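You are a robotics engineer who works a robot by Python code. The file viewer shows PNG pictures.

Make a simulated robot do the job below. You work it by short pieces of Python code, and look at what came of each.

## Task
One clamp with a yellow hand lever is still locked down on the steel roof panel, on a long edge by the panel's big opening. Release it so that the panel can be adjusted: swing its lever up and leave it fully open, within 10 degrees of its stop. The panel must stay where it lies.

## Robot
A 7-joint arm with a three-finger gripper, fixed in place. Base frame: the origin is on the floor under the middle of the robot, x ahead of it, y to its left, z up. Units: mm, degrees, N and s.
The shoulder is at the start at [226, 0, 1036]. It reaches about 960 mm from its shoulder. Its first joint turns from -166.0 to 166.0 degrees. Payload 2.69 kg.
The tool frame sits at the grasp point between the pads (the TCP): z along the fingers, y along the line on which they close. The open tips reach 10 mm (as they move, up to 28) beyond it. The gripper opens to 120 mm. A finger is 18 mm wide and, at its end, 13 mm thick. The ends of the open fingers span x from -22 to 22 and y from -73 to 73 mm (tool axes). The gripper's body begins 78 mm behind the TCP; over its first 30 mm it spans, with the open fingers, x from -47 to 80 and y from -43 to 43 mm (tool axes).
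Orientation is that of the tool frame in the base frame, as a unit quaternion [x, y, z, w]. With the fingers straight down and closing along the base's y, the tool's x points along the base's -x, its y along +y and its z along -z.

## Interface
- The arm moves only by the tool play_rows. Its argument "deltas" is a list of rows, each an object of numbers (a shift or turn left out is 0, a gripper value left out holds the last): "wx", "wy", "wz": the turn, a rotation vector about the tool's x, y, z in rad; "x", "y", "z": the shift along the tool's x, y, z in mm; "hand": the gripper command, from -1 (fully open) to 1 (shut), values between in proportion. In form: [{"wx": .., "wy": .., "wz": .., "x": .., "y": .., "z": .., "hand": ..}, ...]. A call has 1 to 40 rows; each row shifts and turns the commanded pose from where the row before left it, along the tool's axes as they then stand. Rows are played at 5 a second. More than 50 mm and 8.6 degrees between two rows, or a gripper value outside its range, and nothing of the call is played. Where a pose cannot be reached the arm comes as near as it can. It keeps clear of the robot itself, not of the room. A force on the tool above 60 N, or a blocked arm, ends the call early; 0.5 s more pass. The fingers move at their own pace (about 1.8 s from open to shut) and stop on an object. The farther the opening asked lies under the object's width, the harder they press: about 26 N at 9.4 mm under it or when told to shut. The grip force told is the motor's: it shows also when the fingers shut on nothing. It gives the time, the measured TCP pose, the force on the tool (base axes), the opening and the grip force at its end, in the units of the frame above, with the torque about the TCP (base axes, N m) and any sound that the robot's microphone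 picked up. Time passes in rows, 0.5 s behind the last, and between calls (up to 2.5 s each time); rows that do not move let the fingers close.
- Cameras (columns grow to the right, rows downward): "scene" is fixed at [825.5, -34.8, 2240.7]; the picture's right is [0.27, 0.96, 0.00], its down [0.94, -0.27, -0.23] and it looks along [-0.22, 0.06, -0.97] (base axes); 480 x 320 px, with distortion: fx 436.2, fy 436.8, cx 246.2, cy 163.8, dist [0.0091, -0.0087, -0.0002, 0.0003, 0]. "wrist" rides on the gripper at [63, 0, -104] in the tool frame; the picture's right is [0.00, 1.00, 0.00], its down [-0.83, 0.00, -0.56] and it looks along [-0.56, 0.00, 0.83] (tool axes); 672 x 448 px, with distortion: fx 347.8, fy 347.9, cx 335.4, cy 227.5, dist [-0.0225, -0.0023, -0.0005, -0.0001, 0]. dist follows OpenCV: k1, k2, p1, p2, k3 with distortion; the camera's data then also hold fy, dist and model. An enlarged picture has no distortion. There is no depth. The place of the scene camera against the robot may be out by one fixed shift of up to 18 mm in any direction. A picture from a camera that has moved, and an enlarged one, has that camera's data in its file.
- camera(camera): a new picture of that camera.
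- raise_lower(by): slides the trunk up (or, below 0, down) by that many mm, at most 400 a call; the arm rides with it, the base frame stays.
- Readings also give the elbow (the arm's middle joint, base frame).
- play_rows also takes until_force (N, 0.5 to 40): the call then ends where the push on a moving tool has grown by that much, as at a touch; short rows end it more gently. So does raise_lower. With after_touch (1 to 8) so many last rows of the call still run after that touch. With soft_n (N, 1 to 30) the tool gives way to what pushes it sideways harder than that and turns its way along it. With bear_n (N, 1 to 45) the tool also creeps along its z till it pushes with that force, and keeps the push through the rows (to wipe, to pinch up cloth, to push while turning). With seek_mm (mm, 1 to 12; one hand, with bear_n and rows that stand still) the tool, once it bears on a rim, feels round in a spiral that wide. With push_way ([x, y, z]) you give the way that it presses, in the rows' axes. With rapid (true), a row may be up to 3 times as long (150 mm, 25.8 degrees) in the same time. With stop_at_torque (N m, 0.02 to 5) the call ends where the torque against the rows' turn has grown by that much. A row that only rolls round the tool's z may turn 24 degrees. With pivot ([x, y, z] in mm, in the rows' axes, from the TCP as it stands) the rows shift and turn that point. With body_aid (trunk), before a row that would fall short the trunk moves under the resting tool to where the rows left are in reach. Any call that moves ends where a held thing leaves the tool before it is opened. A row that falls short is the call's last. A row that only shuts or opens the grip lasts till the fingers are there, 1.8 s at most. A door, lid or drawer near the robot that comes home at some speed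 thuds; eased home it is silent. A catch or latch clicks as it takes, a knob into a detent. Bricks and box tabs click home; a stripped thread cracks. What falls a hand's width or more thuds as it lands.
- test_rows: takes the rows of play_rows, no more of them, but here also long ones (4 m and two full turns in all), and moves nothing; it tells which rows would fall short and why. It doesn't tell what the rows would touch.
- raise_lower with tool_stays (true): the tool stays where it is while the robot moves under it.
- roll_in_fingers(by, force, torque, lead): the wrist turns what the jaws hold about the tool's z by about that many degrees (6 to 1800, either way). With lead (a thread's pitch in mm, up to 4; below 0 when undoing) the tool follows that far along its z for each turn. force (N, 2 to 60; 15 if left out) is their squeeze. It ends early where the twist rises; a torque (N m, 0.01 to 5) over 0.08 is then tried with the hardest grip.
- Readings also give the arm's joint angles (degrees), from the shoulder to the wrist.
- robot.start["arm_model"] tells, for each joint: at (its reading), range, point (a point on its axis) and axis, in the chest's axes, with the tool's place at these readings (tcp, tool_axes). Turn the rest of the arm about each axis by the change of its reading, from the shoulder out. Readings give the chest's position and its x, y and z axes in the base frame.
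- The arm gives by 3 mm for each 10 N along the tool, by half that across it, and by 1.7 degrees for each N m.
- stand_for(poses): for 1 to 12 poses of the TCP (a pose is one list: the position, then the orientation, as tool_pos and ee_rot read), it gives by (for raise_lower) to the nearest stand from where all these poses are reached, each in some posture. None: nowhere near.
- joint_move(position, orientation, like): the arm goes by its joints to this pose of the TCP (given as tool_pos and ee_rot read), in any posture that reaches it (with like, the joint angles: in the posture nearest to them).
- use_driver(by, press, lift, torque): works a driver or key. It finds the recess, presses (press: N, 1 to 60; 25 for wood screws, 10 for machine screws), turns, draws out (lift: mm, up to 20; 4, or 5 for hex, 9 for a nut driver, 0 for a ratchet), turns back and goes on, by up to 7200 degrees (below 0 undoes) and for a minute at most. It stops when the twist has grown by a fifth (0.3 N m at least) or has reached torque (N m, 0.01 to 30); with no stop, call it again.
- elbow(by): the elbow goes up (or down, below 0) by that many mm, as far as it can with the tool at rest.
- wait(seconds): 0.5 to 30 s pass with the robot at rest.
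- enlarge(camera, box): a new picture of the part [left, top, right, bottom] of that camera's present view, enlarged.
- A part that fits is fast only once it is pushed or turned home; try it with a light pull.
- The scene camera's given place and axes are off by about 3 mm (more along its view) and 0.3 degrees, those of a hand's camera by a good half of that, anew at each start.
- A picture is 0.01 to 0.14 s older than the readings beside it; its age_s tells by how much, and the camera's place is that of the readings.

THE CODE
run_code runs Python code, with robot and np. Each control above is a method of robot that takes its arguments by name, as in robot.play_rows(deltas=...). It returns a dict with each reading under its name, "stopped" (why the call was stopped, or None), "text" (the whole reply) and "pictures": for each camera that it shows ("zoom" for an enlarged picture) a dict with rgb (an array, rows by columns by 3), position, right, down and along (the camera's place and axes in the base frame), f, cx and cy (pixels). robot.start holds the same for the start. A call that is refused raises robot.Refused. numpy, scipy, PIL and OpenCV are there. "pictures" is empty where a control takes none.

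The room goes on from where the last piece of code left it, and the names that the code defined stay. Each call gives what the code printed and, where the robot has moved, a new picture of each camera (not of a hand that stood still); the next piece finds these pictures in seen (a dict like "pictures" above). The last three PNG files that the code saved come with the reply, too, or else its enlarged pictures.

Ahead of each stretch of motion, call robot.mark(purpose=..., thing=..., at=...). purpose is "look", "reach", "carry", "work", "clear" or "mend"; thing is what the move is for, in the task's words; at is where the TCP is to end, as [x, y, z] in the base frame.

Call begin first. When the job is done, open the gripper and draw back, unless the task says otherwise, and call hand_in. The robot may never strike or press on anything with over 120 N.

Request:
begin()

```text
The code runs in /workdir/runs/start0.
time_s: 0.0
tool_pos: [369.8, 298.2, 1196.4]
ee_rot: [0.0, 1.0, 0.001, -0.001]
contact_force: [0.4, -0.7, -0.1]
torque: [0.01, -0.02, 0.0]
width: 120.0
grip_force: 0.0
joint angles: [2.3, 123.8, -49.8, 100.3, -44.7, 115.2, -58.6]
elbow: [516.3, 13.1, 1253.3]
trunk travel left (down, up): [-613.0, 0.0]
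chest position: [125.5, 0.3, 1035.8]
chest axes: [[1.0, 0.0, 0.0], [0.0, 1.0, 0.0], [0.0, 0.0, 1.0]]
at 0 s; pictures: scene, wrist
```

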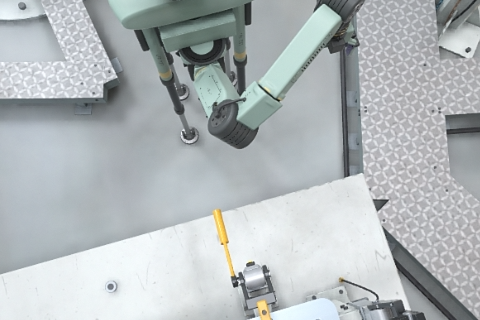

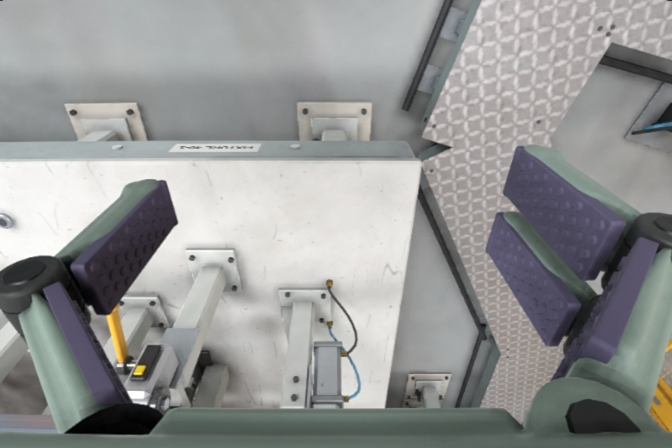

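```python
import numpy as np, cv2
from PIL import Image
print(robot.start.keys())
for k,v in robot.start.items():
    if k not in('pictures',): print(k, v)
for c,p in robot.start['pictures'].items():
    print(c, {k:v for k,v in p.items() if k!='rgb'})
r=robot.enlarge(camera='scene', box=[180,190,340,320])
r2=robot.enlarge(camera='wrist', box=[40,260,260,440])
```

```text
dict_keys(['stopped', 'text', 'time_s', 'tool_pos', 'ee_rot', 'contact_force', 'torque', 'width', 'grip_force', 'joint angles', 'elbow', 'trunk travel left (down, up)', 'chest position', 'chest axes', 'pictures', 'arm_model'])
stopped None
text time_s: 0.0
tool_pos: [369.8, 298.2, 1196.4]
ee_rot: [0.0, 1.0, 0.001, -0.001]
contact_force: [0.4, -0.7, -0.1]
torque: [0.01, -0.02, 0.0]
width: 120.0
grip_force: 0.0
joint angles: [2.3, 123.8, -49.8, 100.3, -44.7, 115.2, -58.6]
elbow: [516.3, 13.1, 1253.3]
trunk travel left (down, up): [-613.0, 0.0]
chest position: [125.5, 0.3, 1035.8]
chest axes: [[1.0, 0.0, 0.0], [0.0, 1.0, 0.0], [0.0, 0.0, 1.0]]
time_s 0.0
tool_pos [369.8, 298.2, 1196.4]
ee_rot [0.0, 1.0, 0.001, -0.001]
contact_force [0.4, -0.7, -0.1]
torque [0.01, -0.02, 0.0]
width 120.0
grip_force 0.0
joint angles [2.3, 123.8, -49.8, 100.3, -44.7, 115.2, -58.6]
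elbow [516.3, 13.1, 1253.3]
trunk travel left (down, up) [-613.0, 0.0]
chest position [125.5, 0.3, 1035.8]
chest axes [[1.0, 0.0, 0.0], [0.0, 1.0, 0.0], [0.0, 0.0, 1.0]]
arm_model {'at': [2.31, 123.76, -49.81, 100.27, -44.69, 115.16, -58.62], 'range': [[-164.0, 164.0], [-66.0, 124.0], [-147.0, 147.0], [2.0, 147.0], [-164.0, 164.0], [-115.0, 115.0], [-172.0, 172.0]], 'point': [[100.0, 0.0, 100.0], [100.0, 0.0, 0.0], [189.7, -3.6, 60.0], [387.5, 15.4, 219.0], [360.1, 108.0, 291.1], [244.9, 296.8, 396.0], [244.8, 297.0, 326.0]], 'axis': [[0.0, 0.0, -1.0], [-0.0403, -0.9992, 0.0], [0.8307, -0.0335, 0.5557], [-0.4501, -0.6277, 0.6351], [-0.4704, 0.7712, 0.4289], [-0.8538, -0.5206, -0.0003], [-0.0019, 0.0036, -1.0]], 'slides': [False, False, False, False, False, False, False], 'tcp': [244.5, 297.6, 160.6], 'tool_axes': [[-1.0, 0.0, 0.0019], [0.0, 1.0, 0.0036], [-0.0019, 0.0036, -1.0]]}
scene {'position': array([ 825.5,  -34.8, 2240.7]), 'right': array([0.2738, 0.9618, 0.    ]), 'down': array([ 0.9367, -0.2666, -0.227 ]), 'along': array([-0.2184,  0.0622, -0.9739]), 'f': 436.2, 'cx': 246.2, 'cy': 163.8, 'fy': 436.8, 'dist': array([ 0.0091, -0.0087, -0.0002,  0.0003,  0.    ]), 'model': 'radial', 'age_s': 0.017}
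wrist {'position': array([ 308.1,  296.3, 1300.8]), 'right': array([-0.0061,  1.    ,  0.0024]), 'down': array([0.8318, 0.0037, 0.555 ]), 'along': array([ 0.555 ,  0.0055, -0.8318]), 'f': 347.8, 'cx': 335.4, 'cy': 227.5, 'fy': 347.9, 'dist': array([-0.0225, -0.0023, -0.0005, -0.0001,  0.    ]), 'model': 'radial', 'age_s': 0.036}
at 0 s; pictures: 002_zoom.png, 003_zoom.png
```

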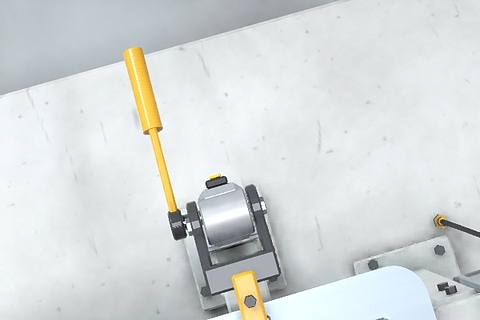

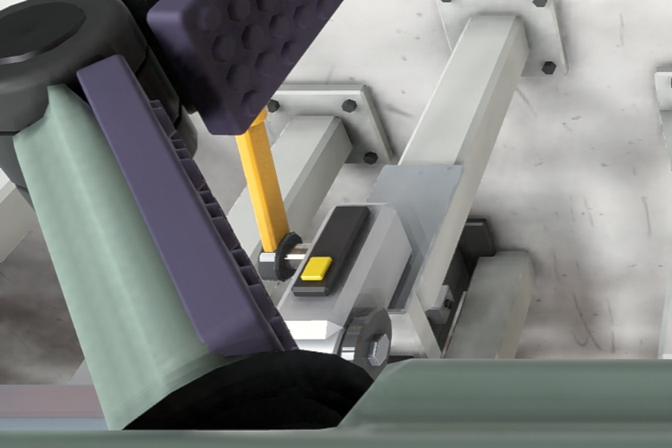

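```python
z1=robot.enlarge(camera='scene', box=[200,200,290,260])
z2=robot.enlarge(camera='scene', box=[210,255,300,320])
z3=robot.enlarge(camera='scene', box=[280,240,440,320])
for z in (z1,z2,z3):
    print({k:v for k,v in z['pictures']['zoom'].items() if k!='rgb'}, z['pictures']['zoom']['rgb'].shape)
```

```text
{'position': array([ 825.5,  -34.8, 2240.7]), 'right': array([0.2738, 0.9618, 0.    ]), 'down': array([ 0.9367, -0.2666, -0.227 ]), 'along': array([-0.2184,  0.0622, -0.9739]), 'f': 2326.7, 'cx': 246.5, 'cy': -192.6, 'age_s': 0.017} (320, 480, 3)
{'position': array([ 825.5,  -34.8, 2240.7]), 'right': array([0.2738, 0.9618, 0.    ]), 'down': array([ 0.9367, -0.2666, -0.227 ]), 'along': array([-0.2184,  0.0622, -0.9739]), 'f': 2153.8, 'cx': 196.5, 'cy': -449.7, 'age_s': 0.017} (320, 480, 3)
{'position': array([ 825.5,  -34.8, 2240.7]), 'right': array([0.2738, 0.9618, 0.    ]), 'down': array([ 0.9367, -0.2666, -0.227 ]), 'along': array([-0.2184,  0.0622, -0.9739]), 'f': 1311.4, 'cx': -101.6, 'cy': -176.5, 'age_s': 0.017} (320, 480, 3)
at 0 s; pictures: 004_zoom.png, 005_zoom.png, 006_zoom.png
```

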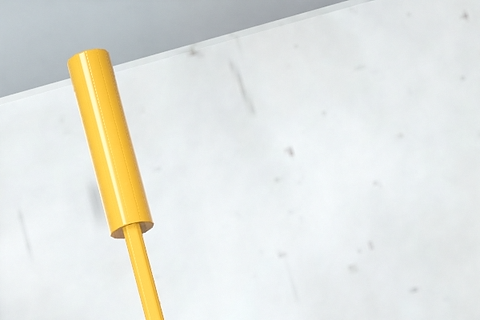

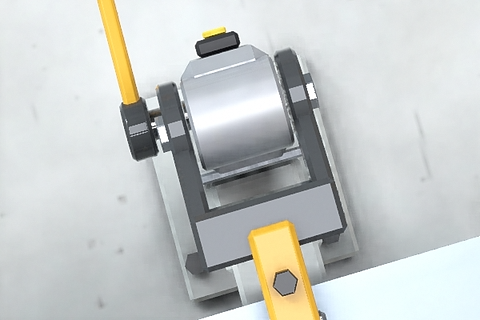

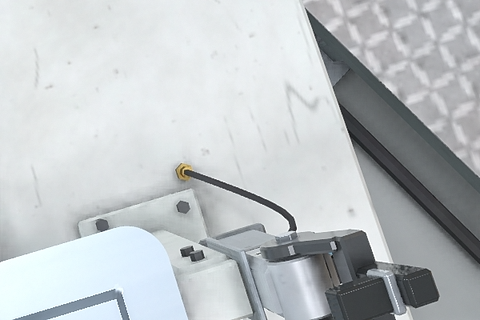

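```python
w1=robot.enlarge(camera='wrist', box=[0,224,336,448])
w2=robot.enlarge(camera='wrist', box=[90,295,210,415])
w3=robot.enlarge(camera='wrist', box=[200,224,536,448])
for z in (w1,w2,w3):
    print({k:v for k,v in z['pictures']['zoom'].items() if k!='rgb'}, z['pictures']['zoom']['rgb'].shape)
```

```text
{'position': array([ 308.1,  296.3, 1300.8]), 'right': array([-0.0061,  1.    ,  0.0024]), 'down': array([0.8318, 0.0037, 0.555 ]), 'along': array([ 0.555 ,  0.0055, -0.8318]), 'f': 669.2, 'cx': 670.5, 'cy': 6.7, 'age_s': 0.036} (448, 672, 3)
{'position': array([ 308.1,  296.3, 1300.8]), 'right': array([-0.0061,  1.    ,  0.0024]), 'down': array([0.8318, 0.0037, 0.555 ]), 'along': array([ 0.555 ,  0.0055, -0.8318]), 'f': 1259.6, 'cx': 1017.5, 'cy': -245.6, 'age_s': 0.036} (448, 672, 3)
{'position': array([ 308.1,  296.3, 1300.8]), 'right': array([-0.0061,  1.    ,  0.0024]), 'down': array([0.8318, 0.0037, 0.555 ]), 'along': array([ 0.555 ,  0.0055, -0.8318]), 'f': 682.0, 'cx': 270.0, 'cy': 6.9, 'age_s': 0.036} (448, 672, 3)
at 0 s; pictures: 007_zoom.png, 008_zoom.png, 009_zoom.png
```

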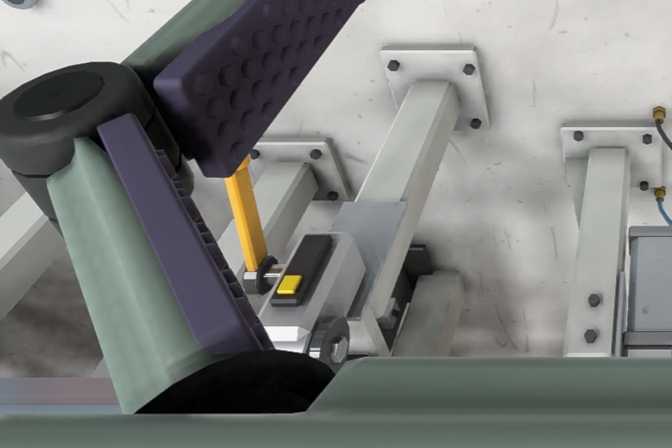

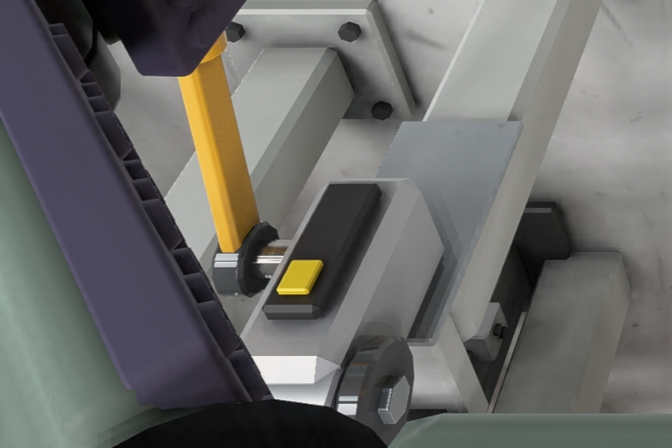

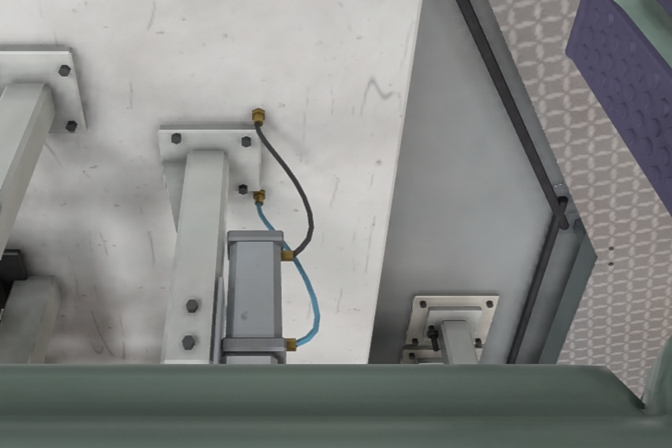

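```python
def ray(p,u,v):
    if 'dist' in p:
        K=np.array([[p['f'],0,p['cx']],[0,p.get('fy',p['f']),p['cy']],[0,0,1]])
        x,y=cv2.undistortPoints(np.array([[[u,v]]],float),K,np.array(p['dist'])).ravel()
    else:
        x=(u-p['cx'])/p['f']; y=(v-p['cy'])/p['f']
    d=np.array(p['along'])+x*np.array(p['right'])+y*np.array(p['down'])
    return np.array(p['position'],float), d/np.linalg.norm(d)
def tri(*rs):
    A=np.zeros((3,3));b=np.zeros(3)
    for o,d in rs:
        M=np.eye(3)-np.outer(d,d);A+=M;b+=M@o
    X=np.linalg.solve(A,b)
    return X.round(1),[round(float(np.linalg.norm(np.cross(X-o,d))),1) for o,d in rs]
def proj(p,X):
    d=np.array(X,float)-p['position']; z=d@p['along']
    x=d@p['right']/z; y=d@p['down']/z
    if 'dist' in p:
        k=p['dist']; r2=x*x+y*y; s=1+k[0]*r2+k[1]*r2*r2
        x,y=x*s,y*s
    return np.array([p['cx']+p['f']*x,p['cy']+p.get('fy',p['f'])*y])
def onz(r,z):
    o,d=r; return (o+d*(z-o[2])/d[2]).round(1)
Z=lambda r:r['pictures']['zoom']
print('hub',tri(ray(Z(z2),140,130),ray(Z(w2),234,272)))
print('rod/hub',tri(ray(Z(z2),131,102),ray(Z(w2),236,245)))
print('rod top',tri(ray(Z(z1),131,228),ray(Z(w2),200,62)))
print('yellow btn',tri(ray(Z(z2),214,33),ray(Z(w2),300,277)))
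print('right hex',tri(ray(Z(z2),314,92),ray(Z(w2),397,400)))
print('brass',tri(ray(Z(z3),183,171),ray(Z(w3),258,116)))
print('bolt',tri(ray(Z(z3),183,207),ray(Z(w3),246,142)))
print('bolt',tri(ray(Z(z3),102,225),ray(Z(w3),176,139)))
S=robot.start['pictures']['scene'];W=robot.start['pictures']['wrist']
print('table corner',tri(ray(S,363,174),ray(W,420,160)))
print('pin',tri(ray(S,112,286),ray(W,4,220)))
```

```text
hub (array([858.8, -79.2, 930.9]), [0.5, 0.5])
rod/hub (array([843.4, -78.2, 925.8]), [2.0, 2.0])
rod top (array([744.8, -76.6, 899.1]), [3.5, 3.5])
yellow btn (array([817.9, -21.6, 960.5]), [0.4, 0.4])
right hex (array([864.3,  22.6, 991. ]), [0.4, 0.4])
brass (array([968.1, 285.3, 588.2]), [0.0, 0.0])
bolt (array([1006.5,  268.8,  600.7]), [0.6, 0.6])
bolt (array([999.7, 169.3, 601.8]), [0.1, 0.1])
table corner (array([614.7, 495.1, 568.6]), [4.9, 4.9])
pin (array([ 763.1, -523.1,  588.5]), [3.3, 3.3])
at 0 s; pictures: none, as the robot has not moved
```

```python
from scipy.spatial.transform import Rotation as R, Slerp
from scipy.optimize import least_squares
am=robot.start['arm_model']
Q0=np.array(am['at']);PT=np.array(am['point']);AX=np.array(am['axis']);AX/=np.linalg.norm(AX,axis=1)[:,None]
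RG=np.array(am['range']);T0=np.array(am['tcp']);R0=R.from_matrix(np.array(am['tool_axes']).T).as_matrix()
CH=np.array(robot.start['chest position'])
def fk(q,ch=CH):
    M=np.eye(3);t=np.zeros(3);pts=[]
    for i in range(7):
        pts.append(M@PT[i]+t+ch)
        Ri=R.from_rotvec(AX[i]*np.radians(q[i]-Q0[i])).as_matrix()
        t=t+M@(PT[i]-Ri@PT[i]);M=M@Ri
    return M@T0+t+ch,M@R0,np.array(pts)
def ik(p,Rm,q0,ch=CH,w=0.02):
    def f(q):
        a,b,_=fk(q,ch)
        return np.r_[a-p,R.from_matrix(b@Rm.T).as_rotvec()*300,w*(q-q0)]
    s=least_squares(f,np.clip(q0,RG[:,0]+.1,RG[:,1]-.1),bounds=(RG[:,0],RG[:,1]))
    return s.x,np.linalg.norm(s.fun[:6])
H=np.array([858.8,-79,931.])
d=np.array([744.8,-76.6,899.1])-H; d/=np.linalg.norm(d)
print('end',tri(ray(Z(z1),88,58),(H,d)), np.degrees(np.arcsin(d[2])))
print('arm',onz(ray(Z(z2),275,235),1010),onz(ray(Z(z2),250,235),1010),onz(ray(Z(z2),297,225),1010),onz(ray(Z(z2),292,319),1010))
print('fork',onz(ray(Z(z2),195,220),1000),onz(ray(Z(z2),333,182),1000),onz(ray(Z(z2),207,272),1000))
print('panel edge',onz(ray(Z(z2),200,319),980),onz(ray(Z(z2),479,237),980))
print('table edge',onz(ray(S,0,274),590),onz(ray(S,363,174),590))
def lever(th):
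    a=np.radians(th);return np.array([-np.cos(a),0,np.sin(a)]),np.array([np.sin(a),0,np.cos(a)])
def gpose(th,psi,chi,Rg=185,H=H):
    r,t=lever(th);Y=np.array([0,1.,0]);ps,c=np.radians([psi,chi])
    z=np.cos(c)*(np.cos(ps)*Y+np.sin(ps)*t)-np.sin(c)*r
    y=np.cos(ps)*t-np.sin(ps)*Y
    return H+Rg*r,np.column_stack([np.cross(y,z),y,z])
def cpose(th,z,Rg=185,H=H):
    r,t=lever(th);z=np.array(z,float);z/=np.linalg.norm(z)
    y=np.cross(z,r);y/=np.linalg.norm(y)
    return H+Rg*r,np.column_stack([np.cross(y,z),y,z])
np.set_printoptions(suppress=True,precision=1,linewidth=150)
p0=np.array(robot.start['tool_pos']);Rs=R.from_quat(robot.start['ee_rot'])
def sim(poses,q):
    for lab,(p,M) in poses:
        q,e=ik(p,M,q);print(lab,q,round(e,1),'elbow',fk(q)[2][3],'wrist',fk(q)[2][5])
    return q
for zz in ([0.5,0.8,-0.3],):
    pg,Mg=cpose(-15,zz)
    sl=Slerp([0,1],R.concatenate([Rs,R.from_matrix(Mg)]))
    pre=pg-90*Mg[:,2]
    poses=[(round(s,1),(p0+(pre-p0)*s,sl(s).as_matrix())) for s in np.linspace(.1,1,10)]
    poses+=[(th,cpose(th,zz)) for th in range(-15,140,15)]
    sim(poses,Q0)
```

```text
end (array([638.6, -76.6, 869.5]), [2.2, 2.2]) -15.62963099299168
arm [ 930.6  -20.1 1010. ] [ 926.9  -33.2 1010. ] [ 928.9   -7.  1010. ] [ 974.9  -23.5 1010. ]
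fork [ 911.8  -60.2 1000. ] [ 913.4   18.8 1000. ] [ 939.9  -61.3 1000. ]
panel edge [964.6 -72.3 980. ] [965.5  89.7 980. ]
table edge [ 606.6 -910.5  590. ] [617.7 493.3 590. ]
0.1 [ 12.3 115.8 -42.  112.7 -49.4 113.2 -58.4] 0.0 elbow [ 536.1  -43.  1216.1] wrist [ 382.1  227.  1401.3]
0.2 [ 20.9 106.4 -35.5 123.4 -54.1 112.7 -60.1] 0.0 elbow [ 547.9 -100.8 1164.9] wrist [ 394.1  156.7 1367.1]
0.3 [ 28.6  95.3 -30.1 132.3 -58.9 113.6 -64.6] 0.0 elbow [ 546.1 -154.6 1099.6] wrist [ 406.2   87.4 1329.3]
0.4 [ 36.3  82.7 -25.8 139.  -63.9 115.  -73.1] 0.0 elbow [ 525.8 -200.9 1021.7] wrist [ 418.8   19.4 1287.9]
0.5 [ 45.1  69.4 -23.7 142.8 -69.3 115.  -86.4] 0.0 elbow [ 481.5 -236.3  939.2] wrist [ 432.1  -46.9 1243.4]
0.6 [  52.6   55.6  -22.7  143.1  -75.   115.  -102.4] 0.0 elbow [ 427.7 -242.1  859.1] wrist [ 446.4 -111.1 1195.7]
0.7 [  57.6   43.2  -21.2  140.   -80.2  115.  -118.8] 0.0 elbow [ 381.4 -221.2  796. ] wrist [ 461.7 -173.  1145.4]
0.8 [  60.5   34.3  -19.2  133.7  -83.7  113.8 -134. ] 0.0 elbow [ 349.  -194.3  757. ] wrist [ 478.2 -232.2 1092.7]
0.9 [  62.1   29.   -17.2  124.8  -85.1  111.6 -147.2] 0.0 elbow [ 330.2 -175.2  737.3] wrist [ 496.2 -288.6 1038. ]
1.0 [  62.7   27.   -15.4  113.9  -84.6  108.9 -158.8] 0.0 elbow [ 322.8 -167.5  730.4] wrist [ 515.8 -342.   981.8]
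-15 [  56.4   22.2  -20.4  116.6  -93.1  100.9 -160.1] 0.0 elbow [ 327.9 -131.4  714.8] wrist [ 561.2 -269.2  954.5]
0 [  55.9   27.4  -19.3  118.9  -90.   101.  -137.3] 0.0 elbow [ 344.5 -154.7  731.4] wrist [ 554.9 -269.2 1002.4]
15 [  54.6   34.3  -18.5  118.1  -87.6   99.8 -114.1] 0.0 elbow [ 368.2 -181.1  757.3] wrist [ 561.2 -269.2 1050.3]
30 [ 52.6  41.9 -18.1 114.5 -86.4  98.  -91.9] 0.0 elbow [ 395.6 -204.   790.4] wrist [ 579.7 -269.2 1094.9]
45 [ 50.1  49.4 -18.2 108.3 -86.4  96.  -72.1] 0.0 elbow [ 423.4 -218.9  826.9] wrist [ 609.1 -269.2 1133.2]
60 [ 47.2  56.1 -18.6 100.1 -87.1  94.  -56. ] 0.0 elbow [ 449.7 -224.9  863. ] wrist [ 647.4 -269.2 1162.6]
75 [ 44.   62.  -19.2  90.2 -88.1  91.9 -43.9] 0.0 elbow [ 473.7 -223.   896.5] wrist [ 692.1 -269.2 1181.1]
90 [ 40.6  67.2 -19.8  79.1 -89.2  89.8 -35.2] 0.0 elbow [ 495.2 -214.7  926.7] wrist [ 739.9 -269.2 1187.4]
105 [ 37.   71.7 -20.4  66.7 -90.1  87.7 -29.3] 0.0 elbow [ 514.3 -201.7  954.2] wrist [ 787.8 -269.2 1181.1]
120 [ 33.2  76.  -20.7  52.9 -90.5  85.5 -25.6] 0.0 elbow [ 531.4 -184.8  980.8] wrist [ 832.5 -269.2 1162.6]
135 [ 29.1  80.9 -20.7  36.4 -90.4  83.4 -23.9] 0.0 elbow [ 546.8 -164.  1011.4] wrist [ 870.8 -269.2 1133.2]
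at 0 s; pictures: none, as the robot has not moved
```

```python
def wcam(p,M):
    return dict(position=p+M@np.array([63,0,-104.]),right=M[:,1],down=M@np.array([-0.83,0,-0.557]),along=M@np.array([-0.557,0,0.83]),f=347.8,cx=335.4,cy=227.5)
pts={'hub':H,'end':[638,-77,870],'arm':[975,-23,1010],'armfar':[1060,-23,1010],'e-400':[900,-400,1000],'e-700':[900,-700,1000],'top':[950,-79,1130]}
pg,Mg=cpose(-15,[0.5,0.8,-0.3])
sl=Slerp([0,1],R.concatenate([Rs,R.from_matrix(Mg)]))
for p,s in (([480,60,1110],.45),([500,-20,1080],.55),([520,-80,1050],.6),([560,-140,1000],.8),(pg-90*Mg[:,2],1)):
    c=wcam(np.array(p,float),sl(s).as_matrix())
    print(p,s,{k:tuple(proj(c,v).round().astype(int).tolist()) for k,v in pts.items()})
print(R.from_matrix(Rs.as_matrix().T@Mg).magnitude()*57.3)
for psi,chi in ((30,15),(20,10),(15,20)):
    print(psi,chi)
    sim([(th,gpose(th,psi,chi)) for th in range(-15,140,30)],np.array([56.4,22.2,-20.4,116.6,-93.1,100.9,-160.1]))
```

```text
[480, 60, 1110] 0.45 {'hub': (172, 353), 'end': (84, 208), 'arm': (246, 410), 'armfar': (255, 423), 'e-400': (-129, 576), 'e-700': (-674, 855), 'top': (231, 525)}
[500, -20, 1080] 0.55 {'hub': (219, 331), 'end': (140, 183), 'arm': (291, 381), 'armfar': (293, 394), 'e-400': (-60, 586), 'e-700': (-654, 974), 'top': (300, 488)}
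[520, -80, 1050] 0.6 {'hub': (262, 314), 'end': (199, 158), 'arm': (329, 362), 'armfar': (326, 375), 'e-400': (3, 584), 'e-700': (-600, 1034), 'top': (352, 464)}
[560, -140, 1000] 0.8 {'hub': (290, 278), 'end': (238, 106), 'arm': (351, 314), 'armfar': (343, 328), 'e-400': (83, 608), 'e-700': (-561, 1349), 'top': (399, 402)}
[ 634.6 -151.7  910.4] 1 {'hub': (335, 269), 'end': (334, 51), 'arm': (384, 292), 'armfar': (365, 305), 'e-400': (190, 719), 'e-700': (-520, 2239), 'top': (456, 375)}
72.52620105779704
30 15
-15 [  45.4   19.3  -16.1   85.   -48.1   99.3 -165.9] 0.0 elbow [ 338.5 -100.2  707.2] wrist [ 650.7 -275.9  757.6]
15 [  50.9   18.7  -16.5  107.4  -60.1   82.3 -120.6] 0.0 elbow [ 326.3 -108.   705.7] wrist [ 591.9 -275.9  884.9]
45 [ 52.7  35.2 -20.4 110.3 -74.4  75.7 -76.6] 0.0 elbow [ 377.2 -178.8  760.5] wrist [ 604.5 -275.9 1024.6]
75 [ 49.7  57.9 -25.6  93.1 -80.   79.4 -46.4] 0.0 elbow [ 445.5 -235.2  871.5] wrist [ 685.4 -275.9 1139.2]
105 [ 39.3  79.8 -30.3  56.  -79.5  90.  -35.2] 0.0 elbow [ 515.  -214.  1002.1] wrist [ 812.7 -275.9 1198. ]
135 [ 24.3  96.5 -34.2  11.2 -84.6  97.7 -34.2] 54.2 elbow [ 556.6 -127.8 1105.3] wrist [ 887.7 -255.7 1174.7]
20 10
-15 [  46.2   23.8  -16.2   84.8  -54.2  104.6 -166.1] 0.0 elbow [ 354.7 -120.3  720.2] wrist [ 661.2 -296.9  796. ]
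15 [  51.    26.1  -17.6  101.8  -59.2   91.2 -122.4] 0.0 elbow [ 352.5 -139.5  727.3] wrist [ 620.1 -296.9  912.9]
45 [ 52.   41.5 -21.7 101.  -65.8  83.5 -84. ] 0.0 elbow [ 397.6 -198.8  787.7] wrist [ 643.  -296.9 1034.7]
75 [ 48.3  61.4 -26.8  82.6 -68.3  84.2 -57.2] 0.0 elbow [ 457.6 -236.5  891.3] wrist [ 723.8 -296.9 1128.7]
105 [ 36.9  82.8 -31.4  42.7 -68.6  93.9 -46.6] 0.0 elbow [ 525.1 -201.9 1020.7] wrist [ 840.7 -296.8 1169.7]
135 [ 25.6  93.5 -33.8  11.2 -74.8  98.4 -36.8] 62.7 elbow [ 556.5 -136.4 1086.9] wrist [ 887.5 -273.  1138. ]
15 20
-15 [  50.4   18.2  -16.8   94.6  -60.8   96.8 -163.5] 0.0 elbow [ 325.6 -104.7  704.4] wrist [ 617.2 -292.7  807. ]
15 [  54.3   25.4  -18.5  109.2  -68.6   89.1 -117.3] 0.0 elbow [ 342.3 -142.8  724.8] wrist [ 587.5 -292.7  944.5]
45 [ 53.3  45.6 -22.4 103.4 -73.   87.5 -79.1] 0.0 elbow [ 403.5 -216.3  807.3] wrist [ 630.6 -292.7 1078.3]
75 [ 46.9  67.7 -26.8  78.2 -72.3  92.7 -56.8] 0.0 elbow [ 472.9 -240.8  928.6] wrist [ 734.8 -292.7 1172.7]
105 [ 27.5  98.4 -31.4  11.4 -76.5 107.2 -61.7] 4.7 elbow [ 546.1 -145.6 1118.1] wrist [ 866.8 -290.9 1201.2]
135 [ 24.7  94.2 -33.1  11.2 -78.  105.1 -38.2] 96.4 elbow [ 557.7 -131.5 1091.6] wrist [ 890.  -263.3 1147.4]
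at 0 s; pictures: none, as the robot has not moved
```

```python
def rows_from(p,M,poses,hands=None):
    rows=[]
    for i,(q,N) in enumerate(poses):
        d=M.T@(np.array(q,float)-p);w=R.from_matrix(M.T@N).as_rotvec()
        row=dict(x=float(d[0]),y=float(d[1]),z=float(d[2]),wx=float(w[0]),wy=float(w[1]),wz=float(w[2]))
        if hands is not None and hands[i] is not None: row['hand']=float(hands[i])
        rows.append(row);p,M=np.array(q,float),N
    return rows
def cur(r): return np.array(r['tool_pos'],float),R.from_quat(r['ee_rot']).as_matrix()
def ease(n):
    v=np.minimum(1,np.minimum(np.arange(1,n+1),np.arange(n,0,-1))/3.5);return np.cumsum(v)/v.sum()
def bez(P,s):
    P=[np.array(a,float) for a in P]
    while len(P)>1:P=[a+(b-a)*s for a,b in zip(P,P[1:])]
    return P[0]
p1=np.array([535,-100,1030.])
poses=[(bez([p0,[470,110,1150],p1],s),sl(0.66*s).as_matrix()) for s in ease(15)]
rows=rows_from(p0,Rs.as_matrix(),poses)
print(max(np.linalg.norm([r['x'],r['y'],r['z']]) for r in rows))
t=robot.test_rows(deltas=rows);print(t['text'])
```

```text
39.083359108099295
every row is in reach
at 0 s; pictures: scene, wrist
```

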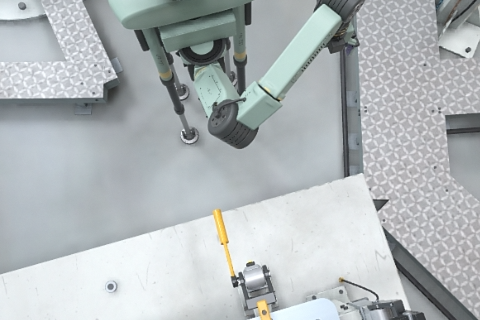

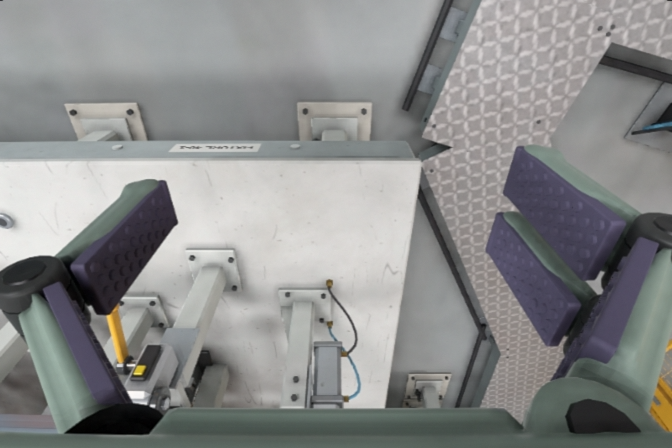

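```python
full=poses[2::3]+[(pg-90*Mg[:,2],Mg),(pg,Mg)]+[cpose(th,[0.5,0.8,-0.3]) for th in range(-5,136,10)]
t=robot.test_rows(deltas=rows_from(p0,Rs.as_matrix(),full));print(t['text'])
if 'every row' in t['text']:
    robot.mark(purpose='reach',thing='yellow hand lever',at=p1.tolist())
    r=robot.play_rows(deltas=rows);print(r['text'])
```

```text
every row is in reach
time_s: 3.6
tool_pos: [535.5, -101.2, 1029.6]
ee_rot: [0.027, 0.914, 0.354, 0.196]
contact_force: [-0.2, 0.4, 0.0]
torque: [-0.01, 0.0, 0.01]
width: 120.0
grip_force: 0.1
joint angles: [87.8, 61.6, -39.3, 130.1, -62.7, 100.5, -132.1]
elbow: [260.1, -329.5, 886.9]
joints allow a turn about the tool's z of: [250.0, -40.0]
trunk travel left (down, up): [-613.0, 0.0]
chest position: [125.8, 0.1, 1035.6]
chest axes: [[1.0, 0.0, 0.0], [0.0, 1.0, 0.0], [0.0, 0.0, 1.0]]
at 4 s; pictures: scene, wrist
```

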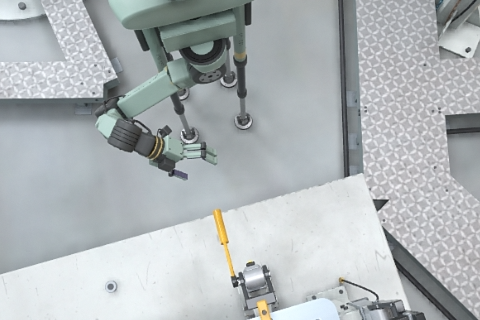

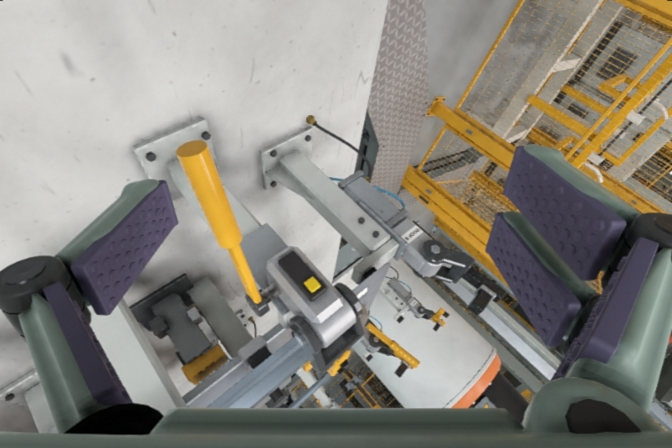

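```python
W2=seen['wrist'];S2=seen['scene']
a1=robot.enlarge(camera='wrist', box=[130,130,325,260])
a2=robot.enlarge(camera='wrist', box=[210,230,390,350])
a3=robot.enlarge(camera='wrist', box=[260,280,455,410])
im=Image.fromarray(W2['rgb']).resize((1344,896),Image.LANCZOS).rotate(140,expand=True);
```

```text
at 4 s; pictures: 015_zoom.png, 016_zoom.png, 017_zoom.png
```

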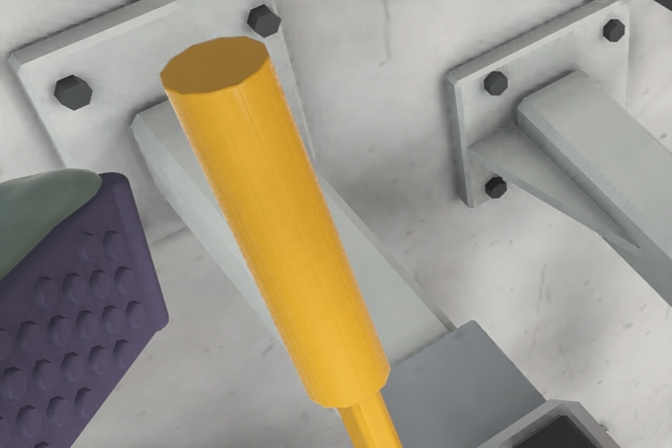

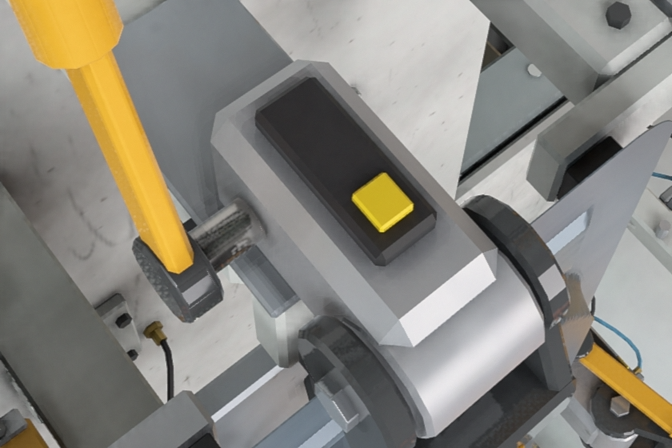

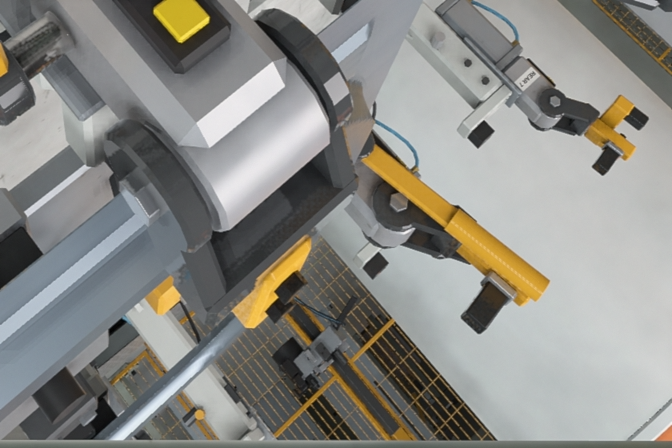

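```python
a4=robot.enlarge(camera='wrist', box=[345,305,435,385])
a5=robot.enlarge(camera='wrist', box=[110,270,320,410])
def upright(p,name,f=900,size=(1000,800),look=None):
    # virtual level camera at the same place
    al=np.array(look,float)-p['position'];al/=np.linalg.norm(al)
    ri=np.cross(al,[0,0,1]);ri/=np.linalg.norm(ri);dn=np.cross(al,ri)
    u,v=np.meshgrid(np.arange(size[0])-size[0]/2,np.arange(size[1])-size[1]/2)
    D=al+u[...,None]/f*ri+v[...,None]/f*dn
    z=D@p['along'];x=D@p['right']/z;y=D@p['down']/z
    if 'dist' in p:
        r2=x*x+y*y;s=1+p['dist'][0]*r2+p['dist'][1]*r2*r2;x=x*s;y=y*s
    out=cv2.remap(p['rgb'],(p['cx']+p['f']*x).astype('f4'),(p['cy']+p['f']*y).astype('f4'),cv2.INTER_CUBIC)
    Image.fromarray(out).save(name)
    return dict(position=p['position'],right=ri,down=dn,along=al,f=f,cx=size[0]/2,cy=size[1]/2)
U=upright(W2,'up.png',look=[860,-60,950])
Image.fromarray(Z(a4)['rgb']).save('a4.png');Image.fromarray(Z(a5)['rgb']).save('a5.png')
print('btn',tri(ray(Z(w2),300,277),ray(Z(a2),383,202)),tri(ray(Z(z2),214,33),ray(Z(w2),300,277),ray(Z(a2),383,202)))
print('rod/hub',tri(ray(Z(w2),236,245),ray(Z(a2),178,262)),tri(ray(Z(z2),131,102),ray(Z(a2),178,262)))
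print('hub',tri(ray(Z(w2),234,272),ray(Z(a2),177,279)),tri(ray(Z(z2),140,130),ray(Z(a2),177,279)))
print('end',tri(ray(Z(z1),88,58),ray(Z(a1),215,65)))
print('handle base',tri(ray(Z(z1),132,229),ray(Z(a1),349,385)))
print('bolt',tri(ray(Z(w3),176,139),ray(Z(a1),495,83)),tri(ray(Z(z3),102,225),ray(Z(a1),495,83)))
print('bolt',tri(ray(Z(w3),246,142),ray(Z(a1),614,30)))
print('bolt',tri(ray(Z(w1),394,65),ray(Z(a1),73,92)),tri(ray(Z(w1),469,69),ray(Z(a1),264,19)))
```

```text
btn (array([833.8, -30.9, 949.4]), [0.6, 0.6]) (array([821.8, -27. , 954.4]), [6.5, 3.8, 7.5])
rod/hub (array([863.3, -89.6, 912.7]), [0.0, 0.0]) (array([843.5, -86.3, 919.8]), [6.3, 6.3])
hub (array([877.2, -92.2, 915.1]), [2.8, 2.8]) (array([860.6, -86.4, 917.9]), [7.2, 7.2])
end (array([639.6, -86. , 862.1]), [7.2, 7.2])
handle base (array([744.4, -86.5, 890.2]), [7.3, 7.3])
bolt (array([1022. ,  165.3,  577.4]), [1.3, 1.3]) (array([1004.2,  164.3,  588.9]), [7.2, 7.2])
bolt (array([1027.2,  267.5,  578.3]), [1.0, 1.0])
bolt (array([888.6, -79.3, 576.8]), [0.7, 0.7]) (array([893.9,  23.3, 577.7]), [1.2, 1.2])
at 4 s; pictures: up.png, a4.png, a5.png
```

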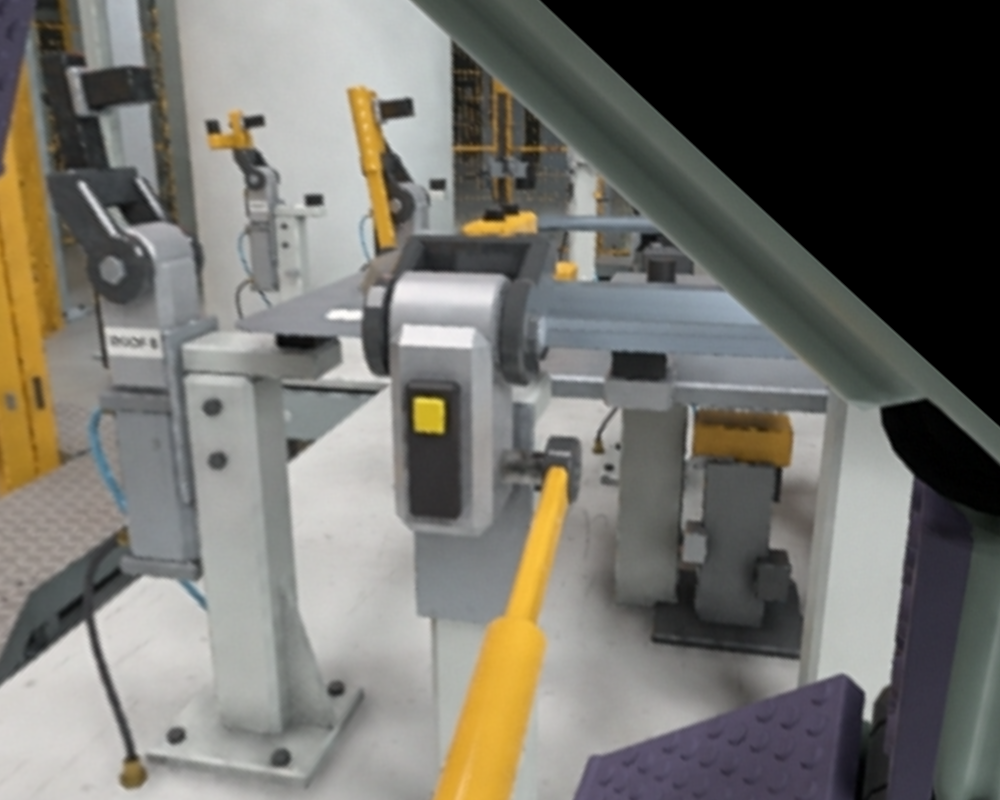

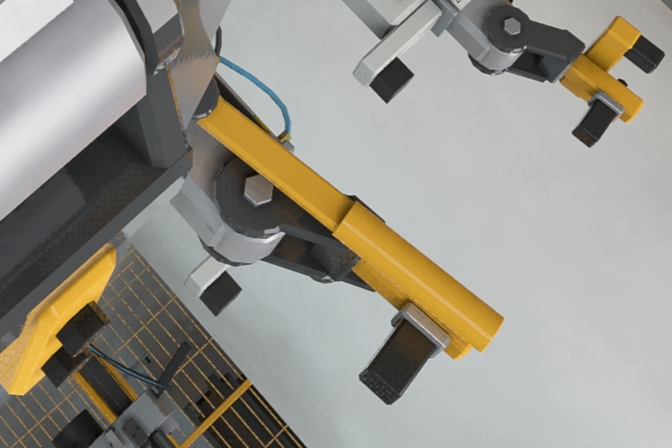

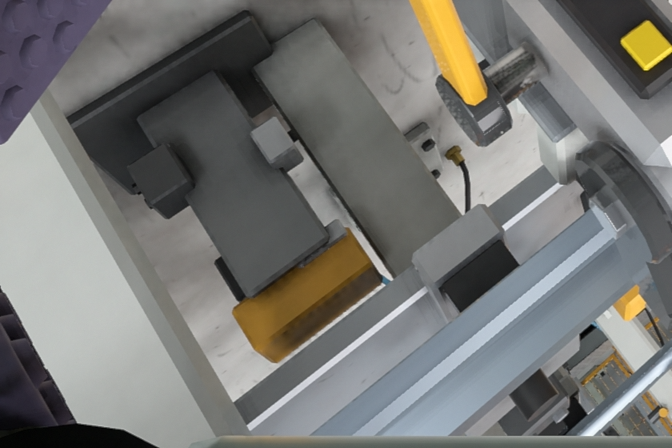

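```python
obs={ # name: list of (kind,picture,u,v,sigma px)
'btn':[('s',Z(z2),214,33,4),('w',Z(w2),300,277,2),('w',Z(a2),383,202,2)],
'rodhub':[('s',Z(z2),131,102,3),('w',Z(w2),236,245,4),('w',Z(a2),178,262,4)],
'hub':[('s',Z(z2),140,130,2),('w',Z(w2),234,272,5),('w',Z(a2),177,279,5)],
'end':[('s',Z(z1),88,60,3),('w',Z(a1),215,65,2)],
'hbase':[('s',Z(z1),132,229,2),('w',Z(a1),349,385,5),('w',Z(w2),200,58,10)],
'b1':[('s',Z(z3),102,225,1.5),('w',Z(w3),176,139,1.5),('w',Z(a1),495,83,2)],
'b2':[('s',Z(z3),183,207,1.5),('w',Z(w3),246,142,1.5),('w',Z(a1),614,30,2)],
'b3':[('w',Z(w1),394,65,1.5),('w',Z(a1),73,92,2)],
'b4':[('w',Z(w1),469,69,1.5),('w',Z(a1),264,19,2)],
'brass':[('s',Z(z3),183,171,2),('w',Z(w3),258,116,2),('w',W2,311,120,1)],
'rhex':[('s',Z(z2),314,92,3),('w',Z(w2),397,400,4)],
'lhex':[('s',Z(z2),160,131,4),('w',Z(a2),340,402,5)],
}
def adj(kind,p,x):
    q=dict(p);B=np.column_stack([p['right'],p['down'],p['along']])
    if kind=='s': dp,dr=x[0:3],x[3:6]; q['position']=p['position']+dp
    else: dp,dr=x[6:9],x[9:12]; q['position']=p['position']+B@dp
    B=B@R.from_rotvec(np.radians(dr)).as_matrix()
    q['right'],q['down'],q['along']=B.T;return q
def bundle(obs):
    names=list(obs)
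    X0=np.concatenate([np.zeros(12)]+[tri(*[ray(o[1],o[2],o[3]) for o in obs[n]])[0] for n in names])
    def f(x):
        e=[x[0:3]/10,x[3:6]/.3,x[6:9]/1.7,x[9:12]/.17]
        for i,n in enumerate(names):
            for k,p,u,v,s in obs[n]: e.append((proj(adj(k,p,x),x[12+3*i:15+3*i])-[u,v])/s)
        return np.concatenate(e)
    s=least_squares(f,X0);C=np.sqrt(np.diag(np.linalg.inv(s.jac.T@s.jac)))
    print('cams',s.x[:12].round(2).tolist(),'cost',s.cost,len(s.fun)-len(s.x))
    P={n:s.x[12+3*i:15+3*i] for i,n in enumerate(names)}
    for i,n in enumerate(names):print(n,P[n],C[12+3*i:15+3*i])
    return P,s.x[:12]
P,xc=bundle(obs)
d=P['end']-P['hub'];print(np.linalg.norm(d),np.degrees(np.arcsin(d[2]/np.linalg.norm(d))),np.linalg.norm(P['hbase']-P['hub']))
c=adj('w',Z(a1),xc);print('dia',np.hypot(268-161,50-80)/c['f']*((P['end']-c['position'])@c['along']))
```

```text
cams [10.2, -8.89, 6.66, -0.16, 0.04, -0.2, 0.64, -0.94, 1.1, 0.11, 0.01, 0.04] cost 7.135496487477294 26
btn [831.5 -29.5 948.4] [3.1 1.5 1.2]
rodhub [858.  -87.9 913. ] [3.6 1.6 1.7]
hub [874.  -88.8 914.2] [3.6 1.6 1.9]
end [650.9 -88.2 851.2] [3.6 1.5 2.8]
hbase [756.8 -88.5 882.2] [3.5 1.6 2.1]
b1 [1017.7  166.1  577.8] [4.3 2.1 2.8]
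b2 [1024.   268.2  578. ] [4.3 2.4 3. ]
b3 [885.6 -77.4 577.1] [4.9 1.5 3.6]
b4 [890.7  24.8 577.8] [4.6 1.8 3.4]
brass [984.7 284.7 566.2] [4.5 2.7 3.9]
rhex [878.8  15.5 979.8] [3.7 1.9 2.3]
lhex [875.6 -73.1 981.1] [4.  1.9 2.2]
231.84545036554192 -15.766198746356649 121.49918903040239
dia 26.787118817593054
at 4 s; pictures: none, as the robot has not moved
```

```python
H=P['hub'].copy();th0=-15.8;RGR=192
def G(th,psi=15,chi=15,back=5):
    p,M=gpose(th,psi,chi,RGR,H);return p-back*M[:,2],M
pc,Mc=cur(r)
def handpts(p,M,w):
    L=[[x,s*y,z] for x in(-22,0,22) for s in(-1,1) for y in(w/2,w/2+13) for z in(28,10,-10,-30)]
    L+=[[x,y,z] for x in(-47,0,40,80) for y in(-43,0,43) for z in(-78,-108)]
    return p+np.array(L)@M.T
def clear(p,M,w,th=th0):
    rr,_=lever(th);X=handpts(p,M,w)-H;s=np.clip(X@rr,0,232)
    return (np.linalg.norm(X-s[:,None]*rr,axis=1)-13).min()
for psi,chi in((15,15),(10,20),(20,12)):
    pg,Mg=G(th0,psi,chi);pre=pg-75*Mg[:,2]
    s2=Slerp([0,1],R.from_matrix([Mc,Mg]))
    poses=[(bez([pc,[590,-235,905],pre-25*Mg[:,2],pre],s),s2(min(1,s*1.05)).as_matrix()) for s in ease(12)]
    full=poses+[(pg,Mg)]+[G(th,psi,chi) for th in range(-5,101,5)]
    print(psi,chi,[round(clear(p,M,90)) for p,M in poses])
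    print(robot.test_rows(deltas=rows_from(pc,Mc,full))['text'])
    sim([(i,full[i]) for i in (3,7,11,12,18,24,30)],np.array(r['joint angles']))
```

```text
15 15 [135, 119, 102, 90, 82, 77, 72, 64, 57, 54, 52, 50]
every row is in reach
3 [  88.5   43.9  -44.7  110.4  -66.   104.8 -155.9] 0.0 elbow [ 257.5 -266.7  793.8] wrist [ 506.5 -374.9 1032.9]
7 [  70.7   33.   -33.4   82.3  -61.6  108.7 -172. ] 0.0 elbow [ 316.8 -201.5  749.8] wrist [ 596.4 -412.7  839.9]
11 [  51.2   28.1  -12.    72.7  -59.4  113.1 -172. ] 0.0 elbow [ 356.5 -150.8  734.4] wrist [ 632.2 -383.1  763.8]
12 [  47.    22.8  -13.8   84.5  -60.2  104.2 -168.8] 0.0 elbow [ 348.6 -119.2  717.3] wrist [ 645.8 -313.1  787.2]
18 [  51.5   29.5  -16.1  102.   -66.    93.1 -115.2] 0.0 elbow [ 362.  -155.6  739.3] wrist [ 614.6 -313.1  944.7]
24 [ 50.4  48.4 -20.5  94.5 -69.9  90.  -79.7] 0.0 elbow [ 420.5 -216.3  821.5] wrist [ 664.6 -313.1 1070.4]
30 [ 43.7  70.2 -25.3  66.8 -70.5  94.4 -59.5] 0.0 elbow [ 488.4 -230.4  943.6] wrist [ 770.7 -313.1 1154.2]
10 20 [135, 120, 104, 93, 85, 79, 73, 63, 56, 52, 49, 48]
would fall short: row 35 (row 35: the arm is stretched; short by 15.0 mm and 4.0 degrees; no clear posture reaches the last pose from here; it does with the tool turned by [16.0, -11.0, -23.0] degrees about the base axes; with body_aid the robot looks for a place from which the rows are in reach)
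3 [  89.5   43.6  -44.8  112.3  -67.3  104.1 -154.9] 0.0 elbow [ 252.6 -266.   792.5] wrist [ 497.5 -370.1 1037.6]
7 [  81.3   33.6  -45.    88.9  -60.3  101.7 -171.8] 0.0 elbow [ 283.5 -213.4  749.7] wrist [ 570.4 -406.9  855.2]
11 [  64.7   25.7  -27.    81.7  -58.6  104.9 -172. ] 0.0 elbow [ 318.9 -159.8  725.2] wrist [ 599.5 -380.7  783. ]
12 [  60.8   21.7  -29.2   91.   -61.    96.4 -169.5] 0.0 elbow [ 319.4 -132.5  712.7] wrist [ 620.9 -311.3  801.8]
18 [  64.7   33.8  -32.   105.1  -65.8   87.7 -115.6] 0.0 elbow [ 338.7 -195.1  753.2] wrist [ 603.  -311.3  971.2]
24 [ 59.8  56.1 -34.6  93.5 -64.5  86.2 -82.3] 0.0 elbow [ 401.4 -261.9  859.3] wrist [ 667.8 -311.3 1099.1]
30 [ 47.4  78.5 -38.   60.2 -61.1  95.  -65.3] 0.0 elbow [ 483.9 -248.9  991.4] wrist [ 787.8 -311.2 1177.5]
20 12 [135, 118, 100, 87, 79, 74, 70, 63, 58, 55, 53, 52]
would fall short: row 10, 11, 12 (row 10: joint 6, 7 at its end (1 is at the shoulder); short by 11.0 mm and 7.0 degrees; another posture of the arm reaches the last pose; with body_aid the robot looks for a place from which the rows are in reach)
3 [  87.7   43.8  -44.6  109.   -65.1  105.3 -156.6] 0.0 elbow [ 260.9 -265.7  793.2] wrist [ 512.6 -378.5 1027.3]
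7 [  62.    32.5  -23.1   77.2  -62.9  113.9 -172. ] 0.0 elbow [ 341.4 -187.9  749.5] wrist [ 614.5 -413.6  822.4]
11 [  48.6   29.4  -11.3   67.8  -56.   115.  -172. ] 7.4 elbow [ 367.5 -150.4  739.2] wrist [ 650.  -376.2  746.5]
12 [  44.5   24.3  -12.9   79.6  -56.   106.8 -169.8] 0.0 elbow [ 359.1 -120.   721.9] wrist [ 663.1 -309.8  770.9]
18 [  49.7   27.5  -14.6  100.6  -62.6   91.6 -116.6] 0.0 elbow [ 359.3 -143.8  732.2] wrist [ 619.2 -309.8  921.4]
24 [ 49.9  44.6 -19.2  96.7 -69.4  86.2 -79.4] 0.0 elbow [ 412.6 -203.9  803.1] wrist [ 656.9 -309.8 1047.9]
30 [ 44.9  65.8 -24.4  73.1 -71.7  89.  -56.2] 0.0 elbow [ 477.6 -230.6  917.6] wrist [ 752.9 -309.8 1138.6]
at 4 s; pictures: scene, wrist
```

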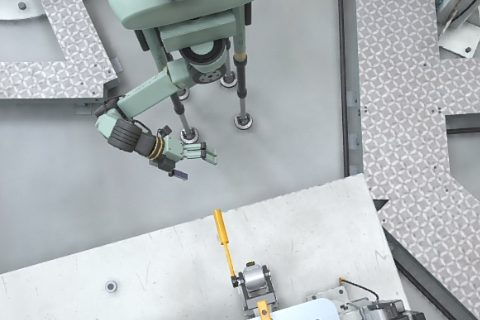

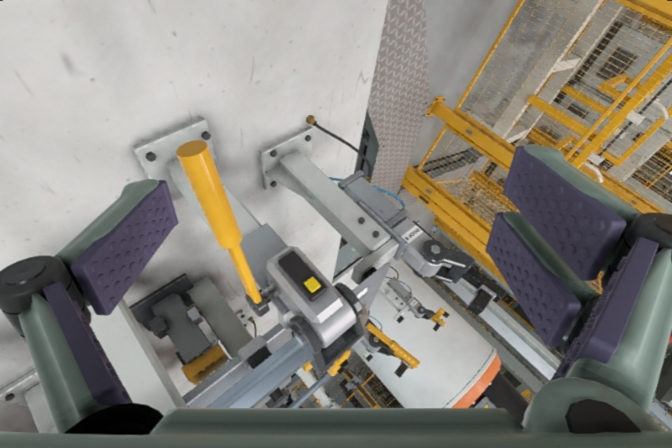

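```python
PSI,CHI=13,17
pg,Mg=G(th0,PSI,CHI);pre=pg-62*Mg[:,2]
s2=Slerp([0,1],R.from_matrix([Mc,Mg]))
ss=ease(12)
poses=[(bez([pc,[590,-225,905],pre-22*Mg[:,2],pre],s),s2(min(1,s)).as_matrix()) for s in ss]
full=poses+[(pg,Mg)]+[G(th,PSI,CHI) for th in range(-5,96,5)]
print([round(clear(p,M,76)) for p,M in poses])
t=robot.test_rows(deltas=rows_from(pc,Mc,full))['text'];print(t)
rows=rows_from(pc,Mc,poses,hands=list(np.linspace(-0.95,-0.27,12)))
print(max(np.linalg.norm([q['x'],q['y'],q['z']]) for q in rows),max(np.linalg.norm([q['wx'],q['wy'],q['wz']]) for q in rows)*57.3)
if 'every row' in t:
    robot.mark(purpose='reach',thing='yellow hand lever',at=pre.tolist())
    r=robot.play_rows(deltas=rows);print(r['text']);print(pre,R.from_matrix(Mg).as_quat().round(3).tolist())
```

```text
[137, 120, 101, 86, 74, 65, 58, 49, 41, 37, 36, 36]
every row is in reach
40.201401221511574 6.56628594225782
time_s: 6.3
tool_pos: [675.4, -150.9, 841.7]
ee_rot: [0.01, 0.596, 0.784, 0.175]
contact_force: [-0.3, -0.3, -0.9]
torque: [-0.01, 0.01, -0.02]
width: 76.7
grip_force: 0.1
joint angles: [60.8, 26.6, -25.7, 78.7, -56.6, 106.2, -172.7]
elbow: [331.8, -158.5, 730.0]
joints allow a turn about the tool's z of: [360.0, 0.0]
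trunk travel left (down, up): [-613.0, 0.0]
chest position: [125.8, 0.0, 1035.9]
chest axes: [[1.0, 0.0, 0.0], [0.0, 1.0, 0.0001], [0.0, -0.0001, 1.0]]
[ 674.4 -151.2  842.7] [0.008, 0.597, 0.783, 0.176]
at 6 s; pictures: scene, wrist
```

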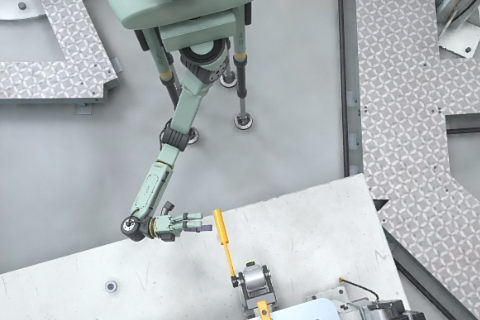

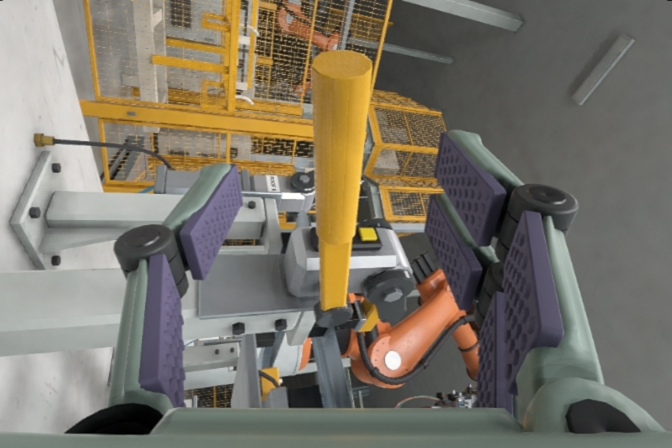

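```python
W3=seen['wrist'];S3=seen['scene']
c1=robot.enlarge(camera='wrist', box=[285,215,435,345])
c2=robot.enlarge(camera='wrist', box=[265,35,415,135])
c3=robot.enlarge(camera='wrist', box=[0,120,225,270])
for n in P: print(n,proj(adj('w',Z(c1),xc),P[n]),proj(adj('w',Z(c2),xc),P[n]),proj(adj('w',Z(c3),xc),P[n]))
```

```text
btn [357.6  68.6] [452.8 890.1] [1079.3  341.1]
rodhub [264.4 304.6] [ 332.7 1194.1] [1001.2  538.8]
hub [253.1 336.6] [ 318.1 1235.3] [991.7 565.6]
end [ 259.8 -509.3] [326.7 145.6] [ 997.3 -143.1]
hbase [260.6  56.3] [327.8 874.2] [998.1 330.7]
b1 [-802.1   -8.1] [-1041.1   791.2] [107.8 276.8]
b2 [-723.9 -165. ] [-940.4  589. ] [173.3 145.3]
b3 [-1476.1   458.6] [-1909.3  1392.4] [-456.8  667.7]
b4 [-1174.7    57. ] [-1521.2   875.1] [-204.4  331.3]
brass [-775.2 -263.3] [-1006.5   462.4] [130.3  63. ]
rhex [357.8  56.3] [453.  874.2] [1079.4  330.7]
lhex [448.2 273.6] [ 569.5 1154.1] [1155.2  512.8]
at 6 s; pictures: 027_zoom.png, 028_zoom.png, 029_zoom.png
```

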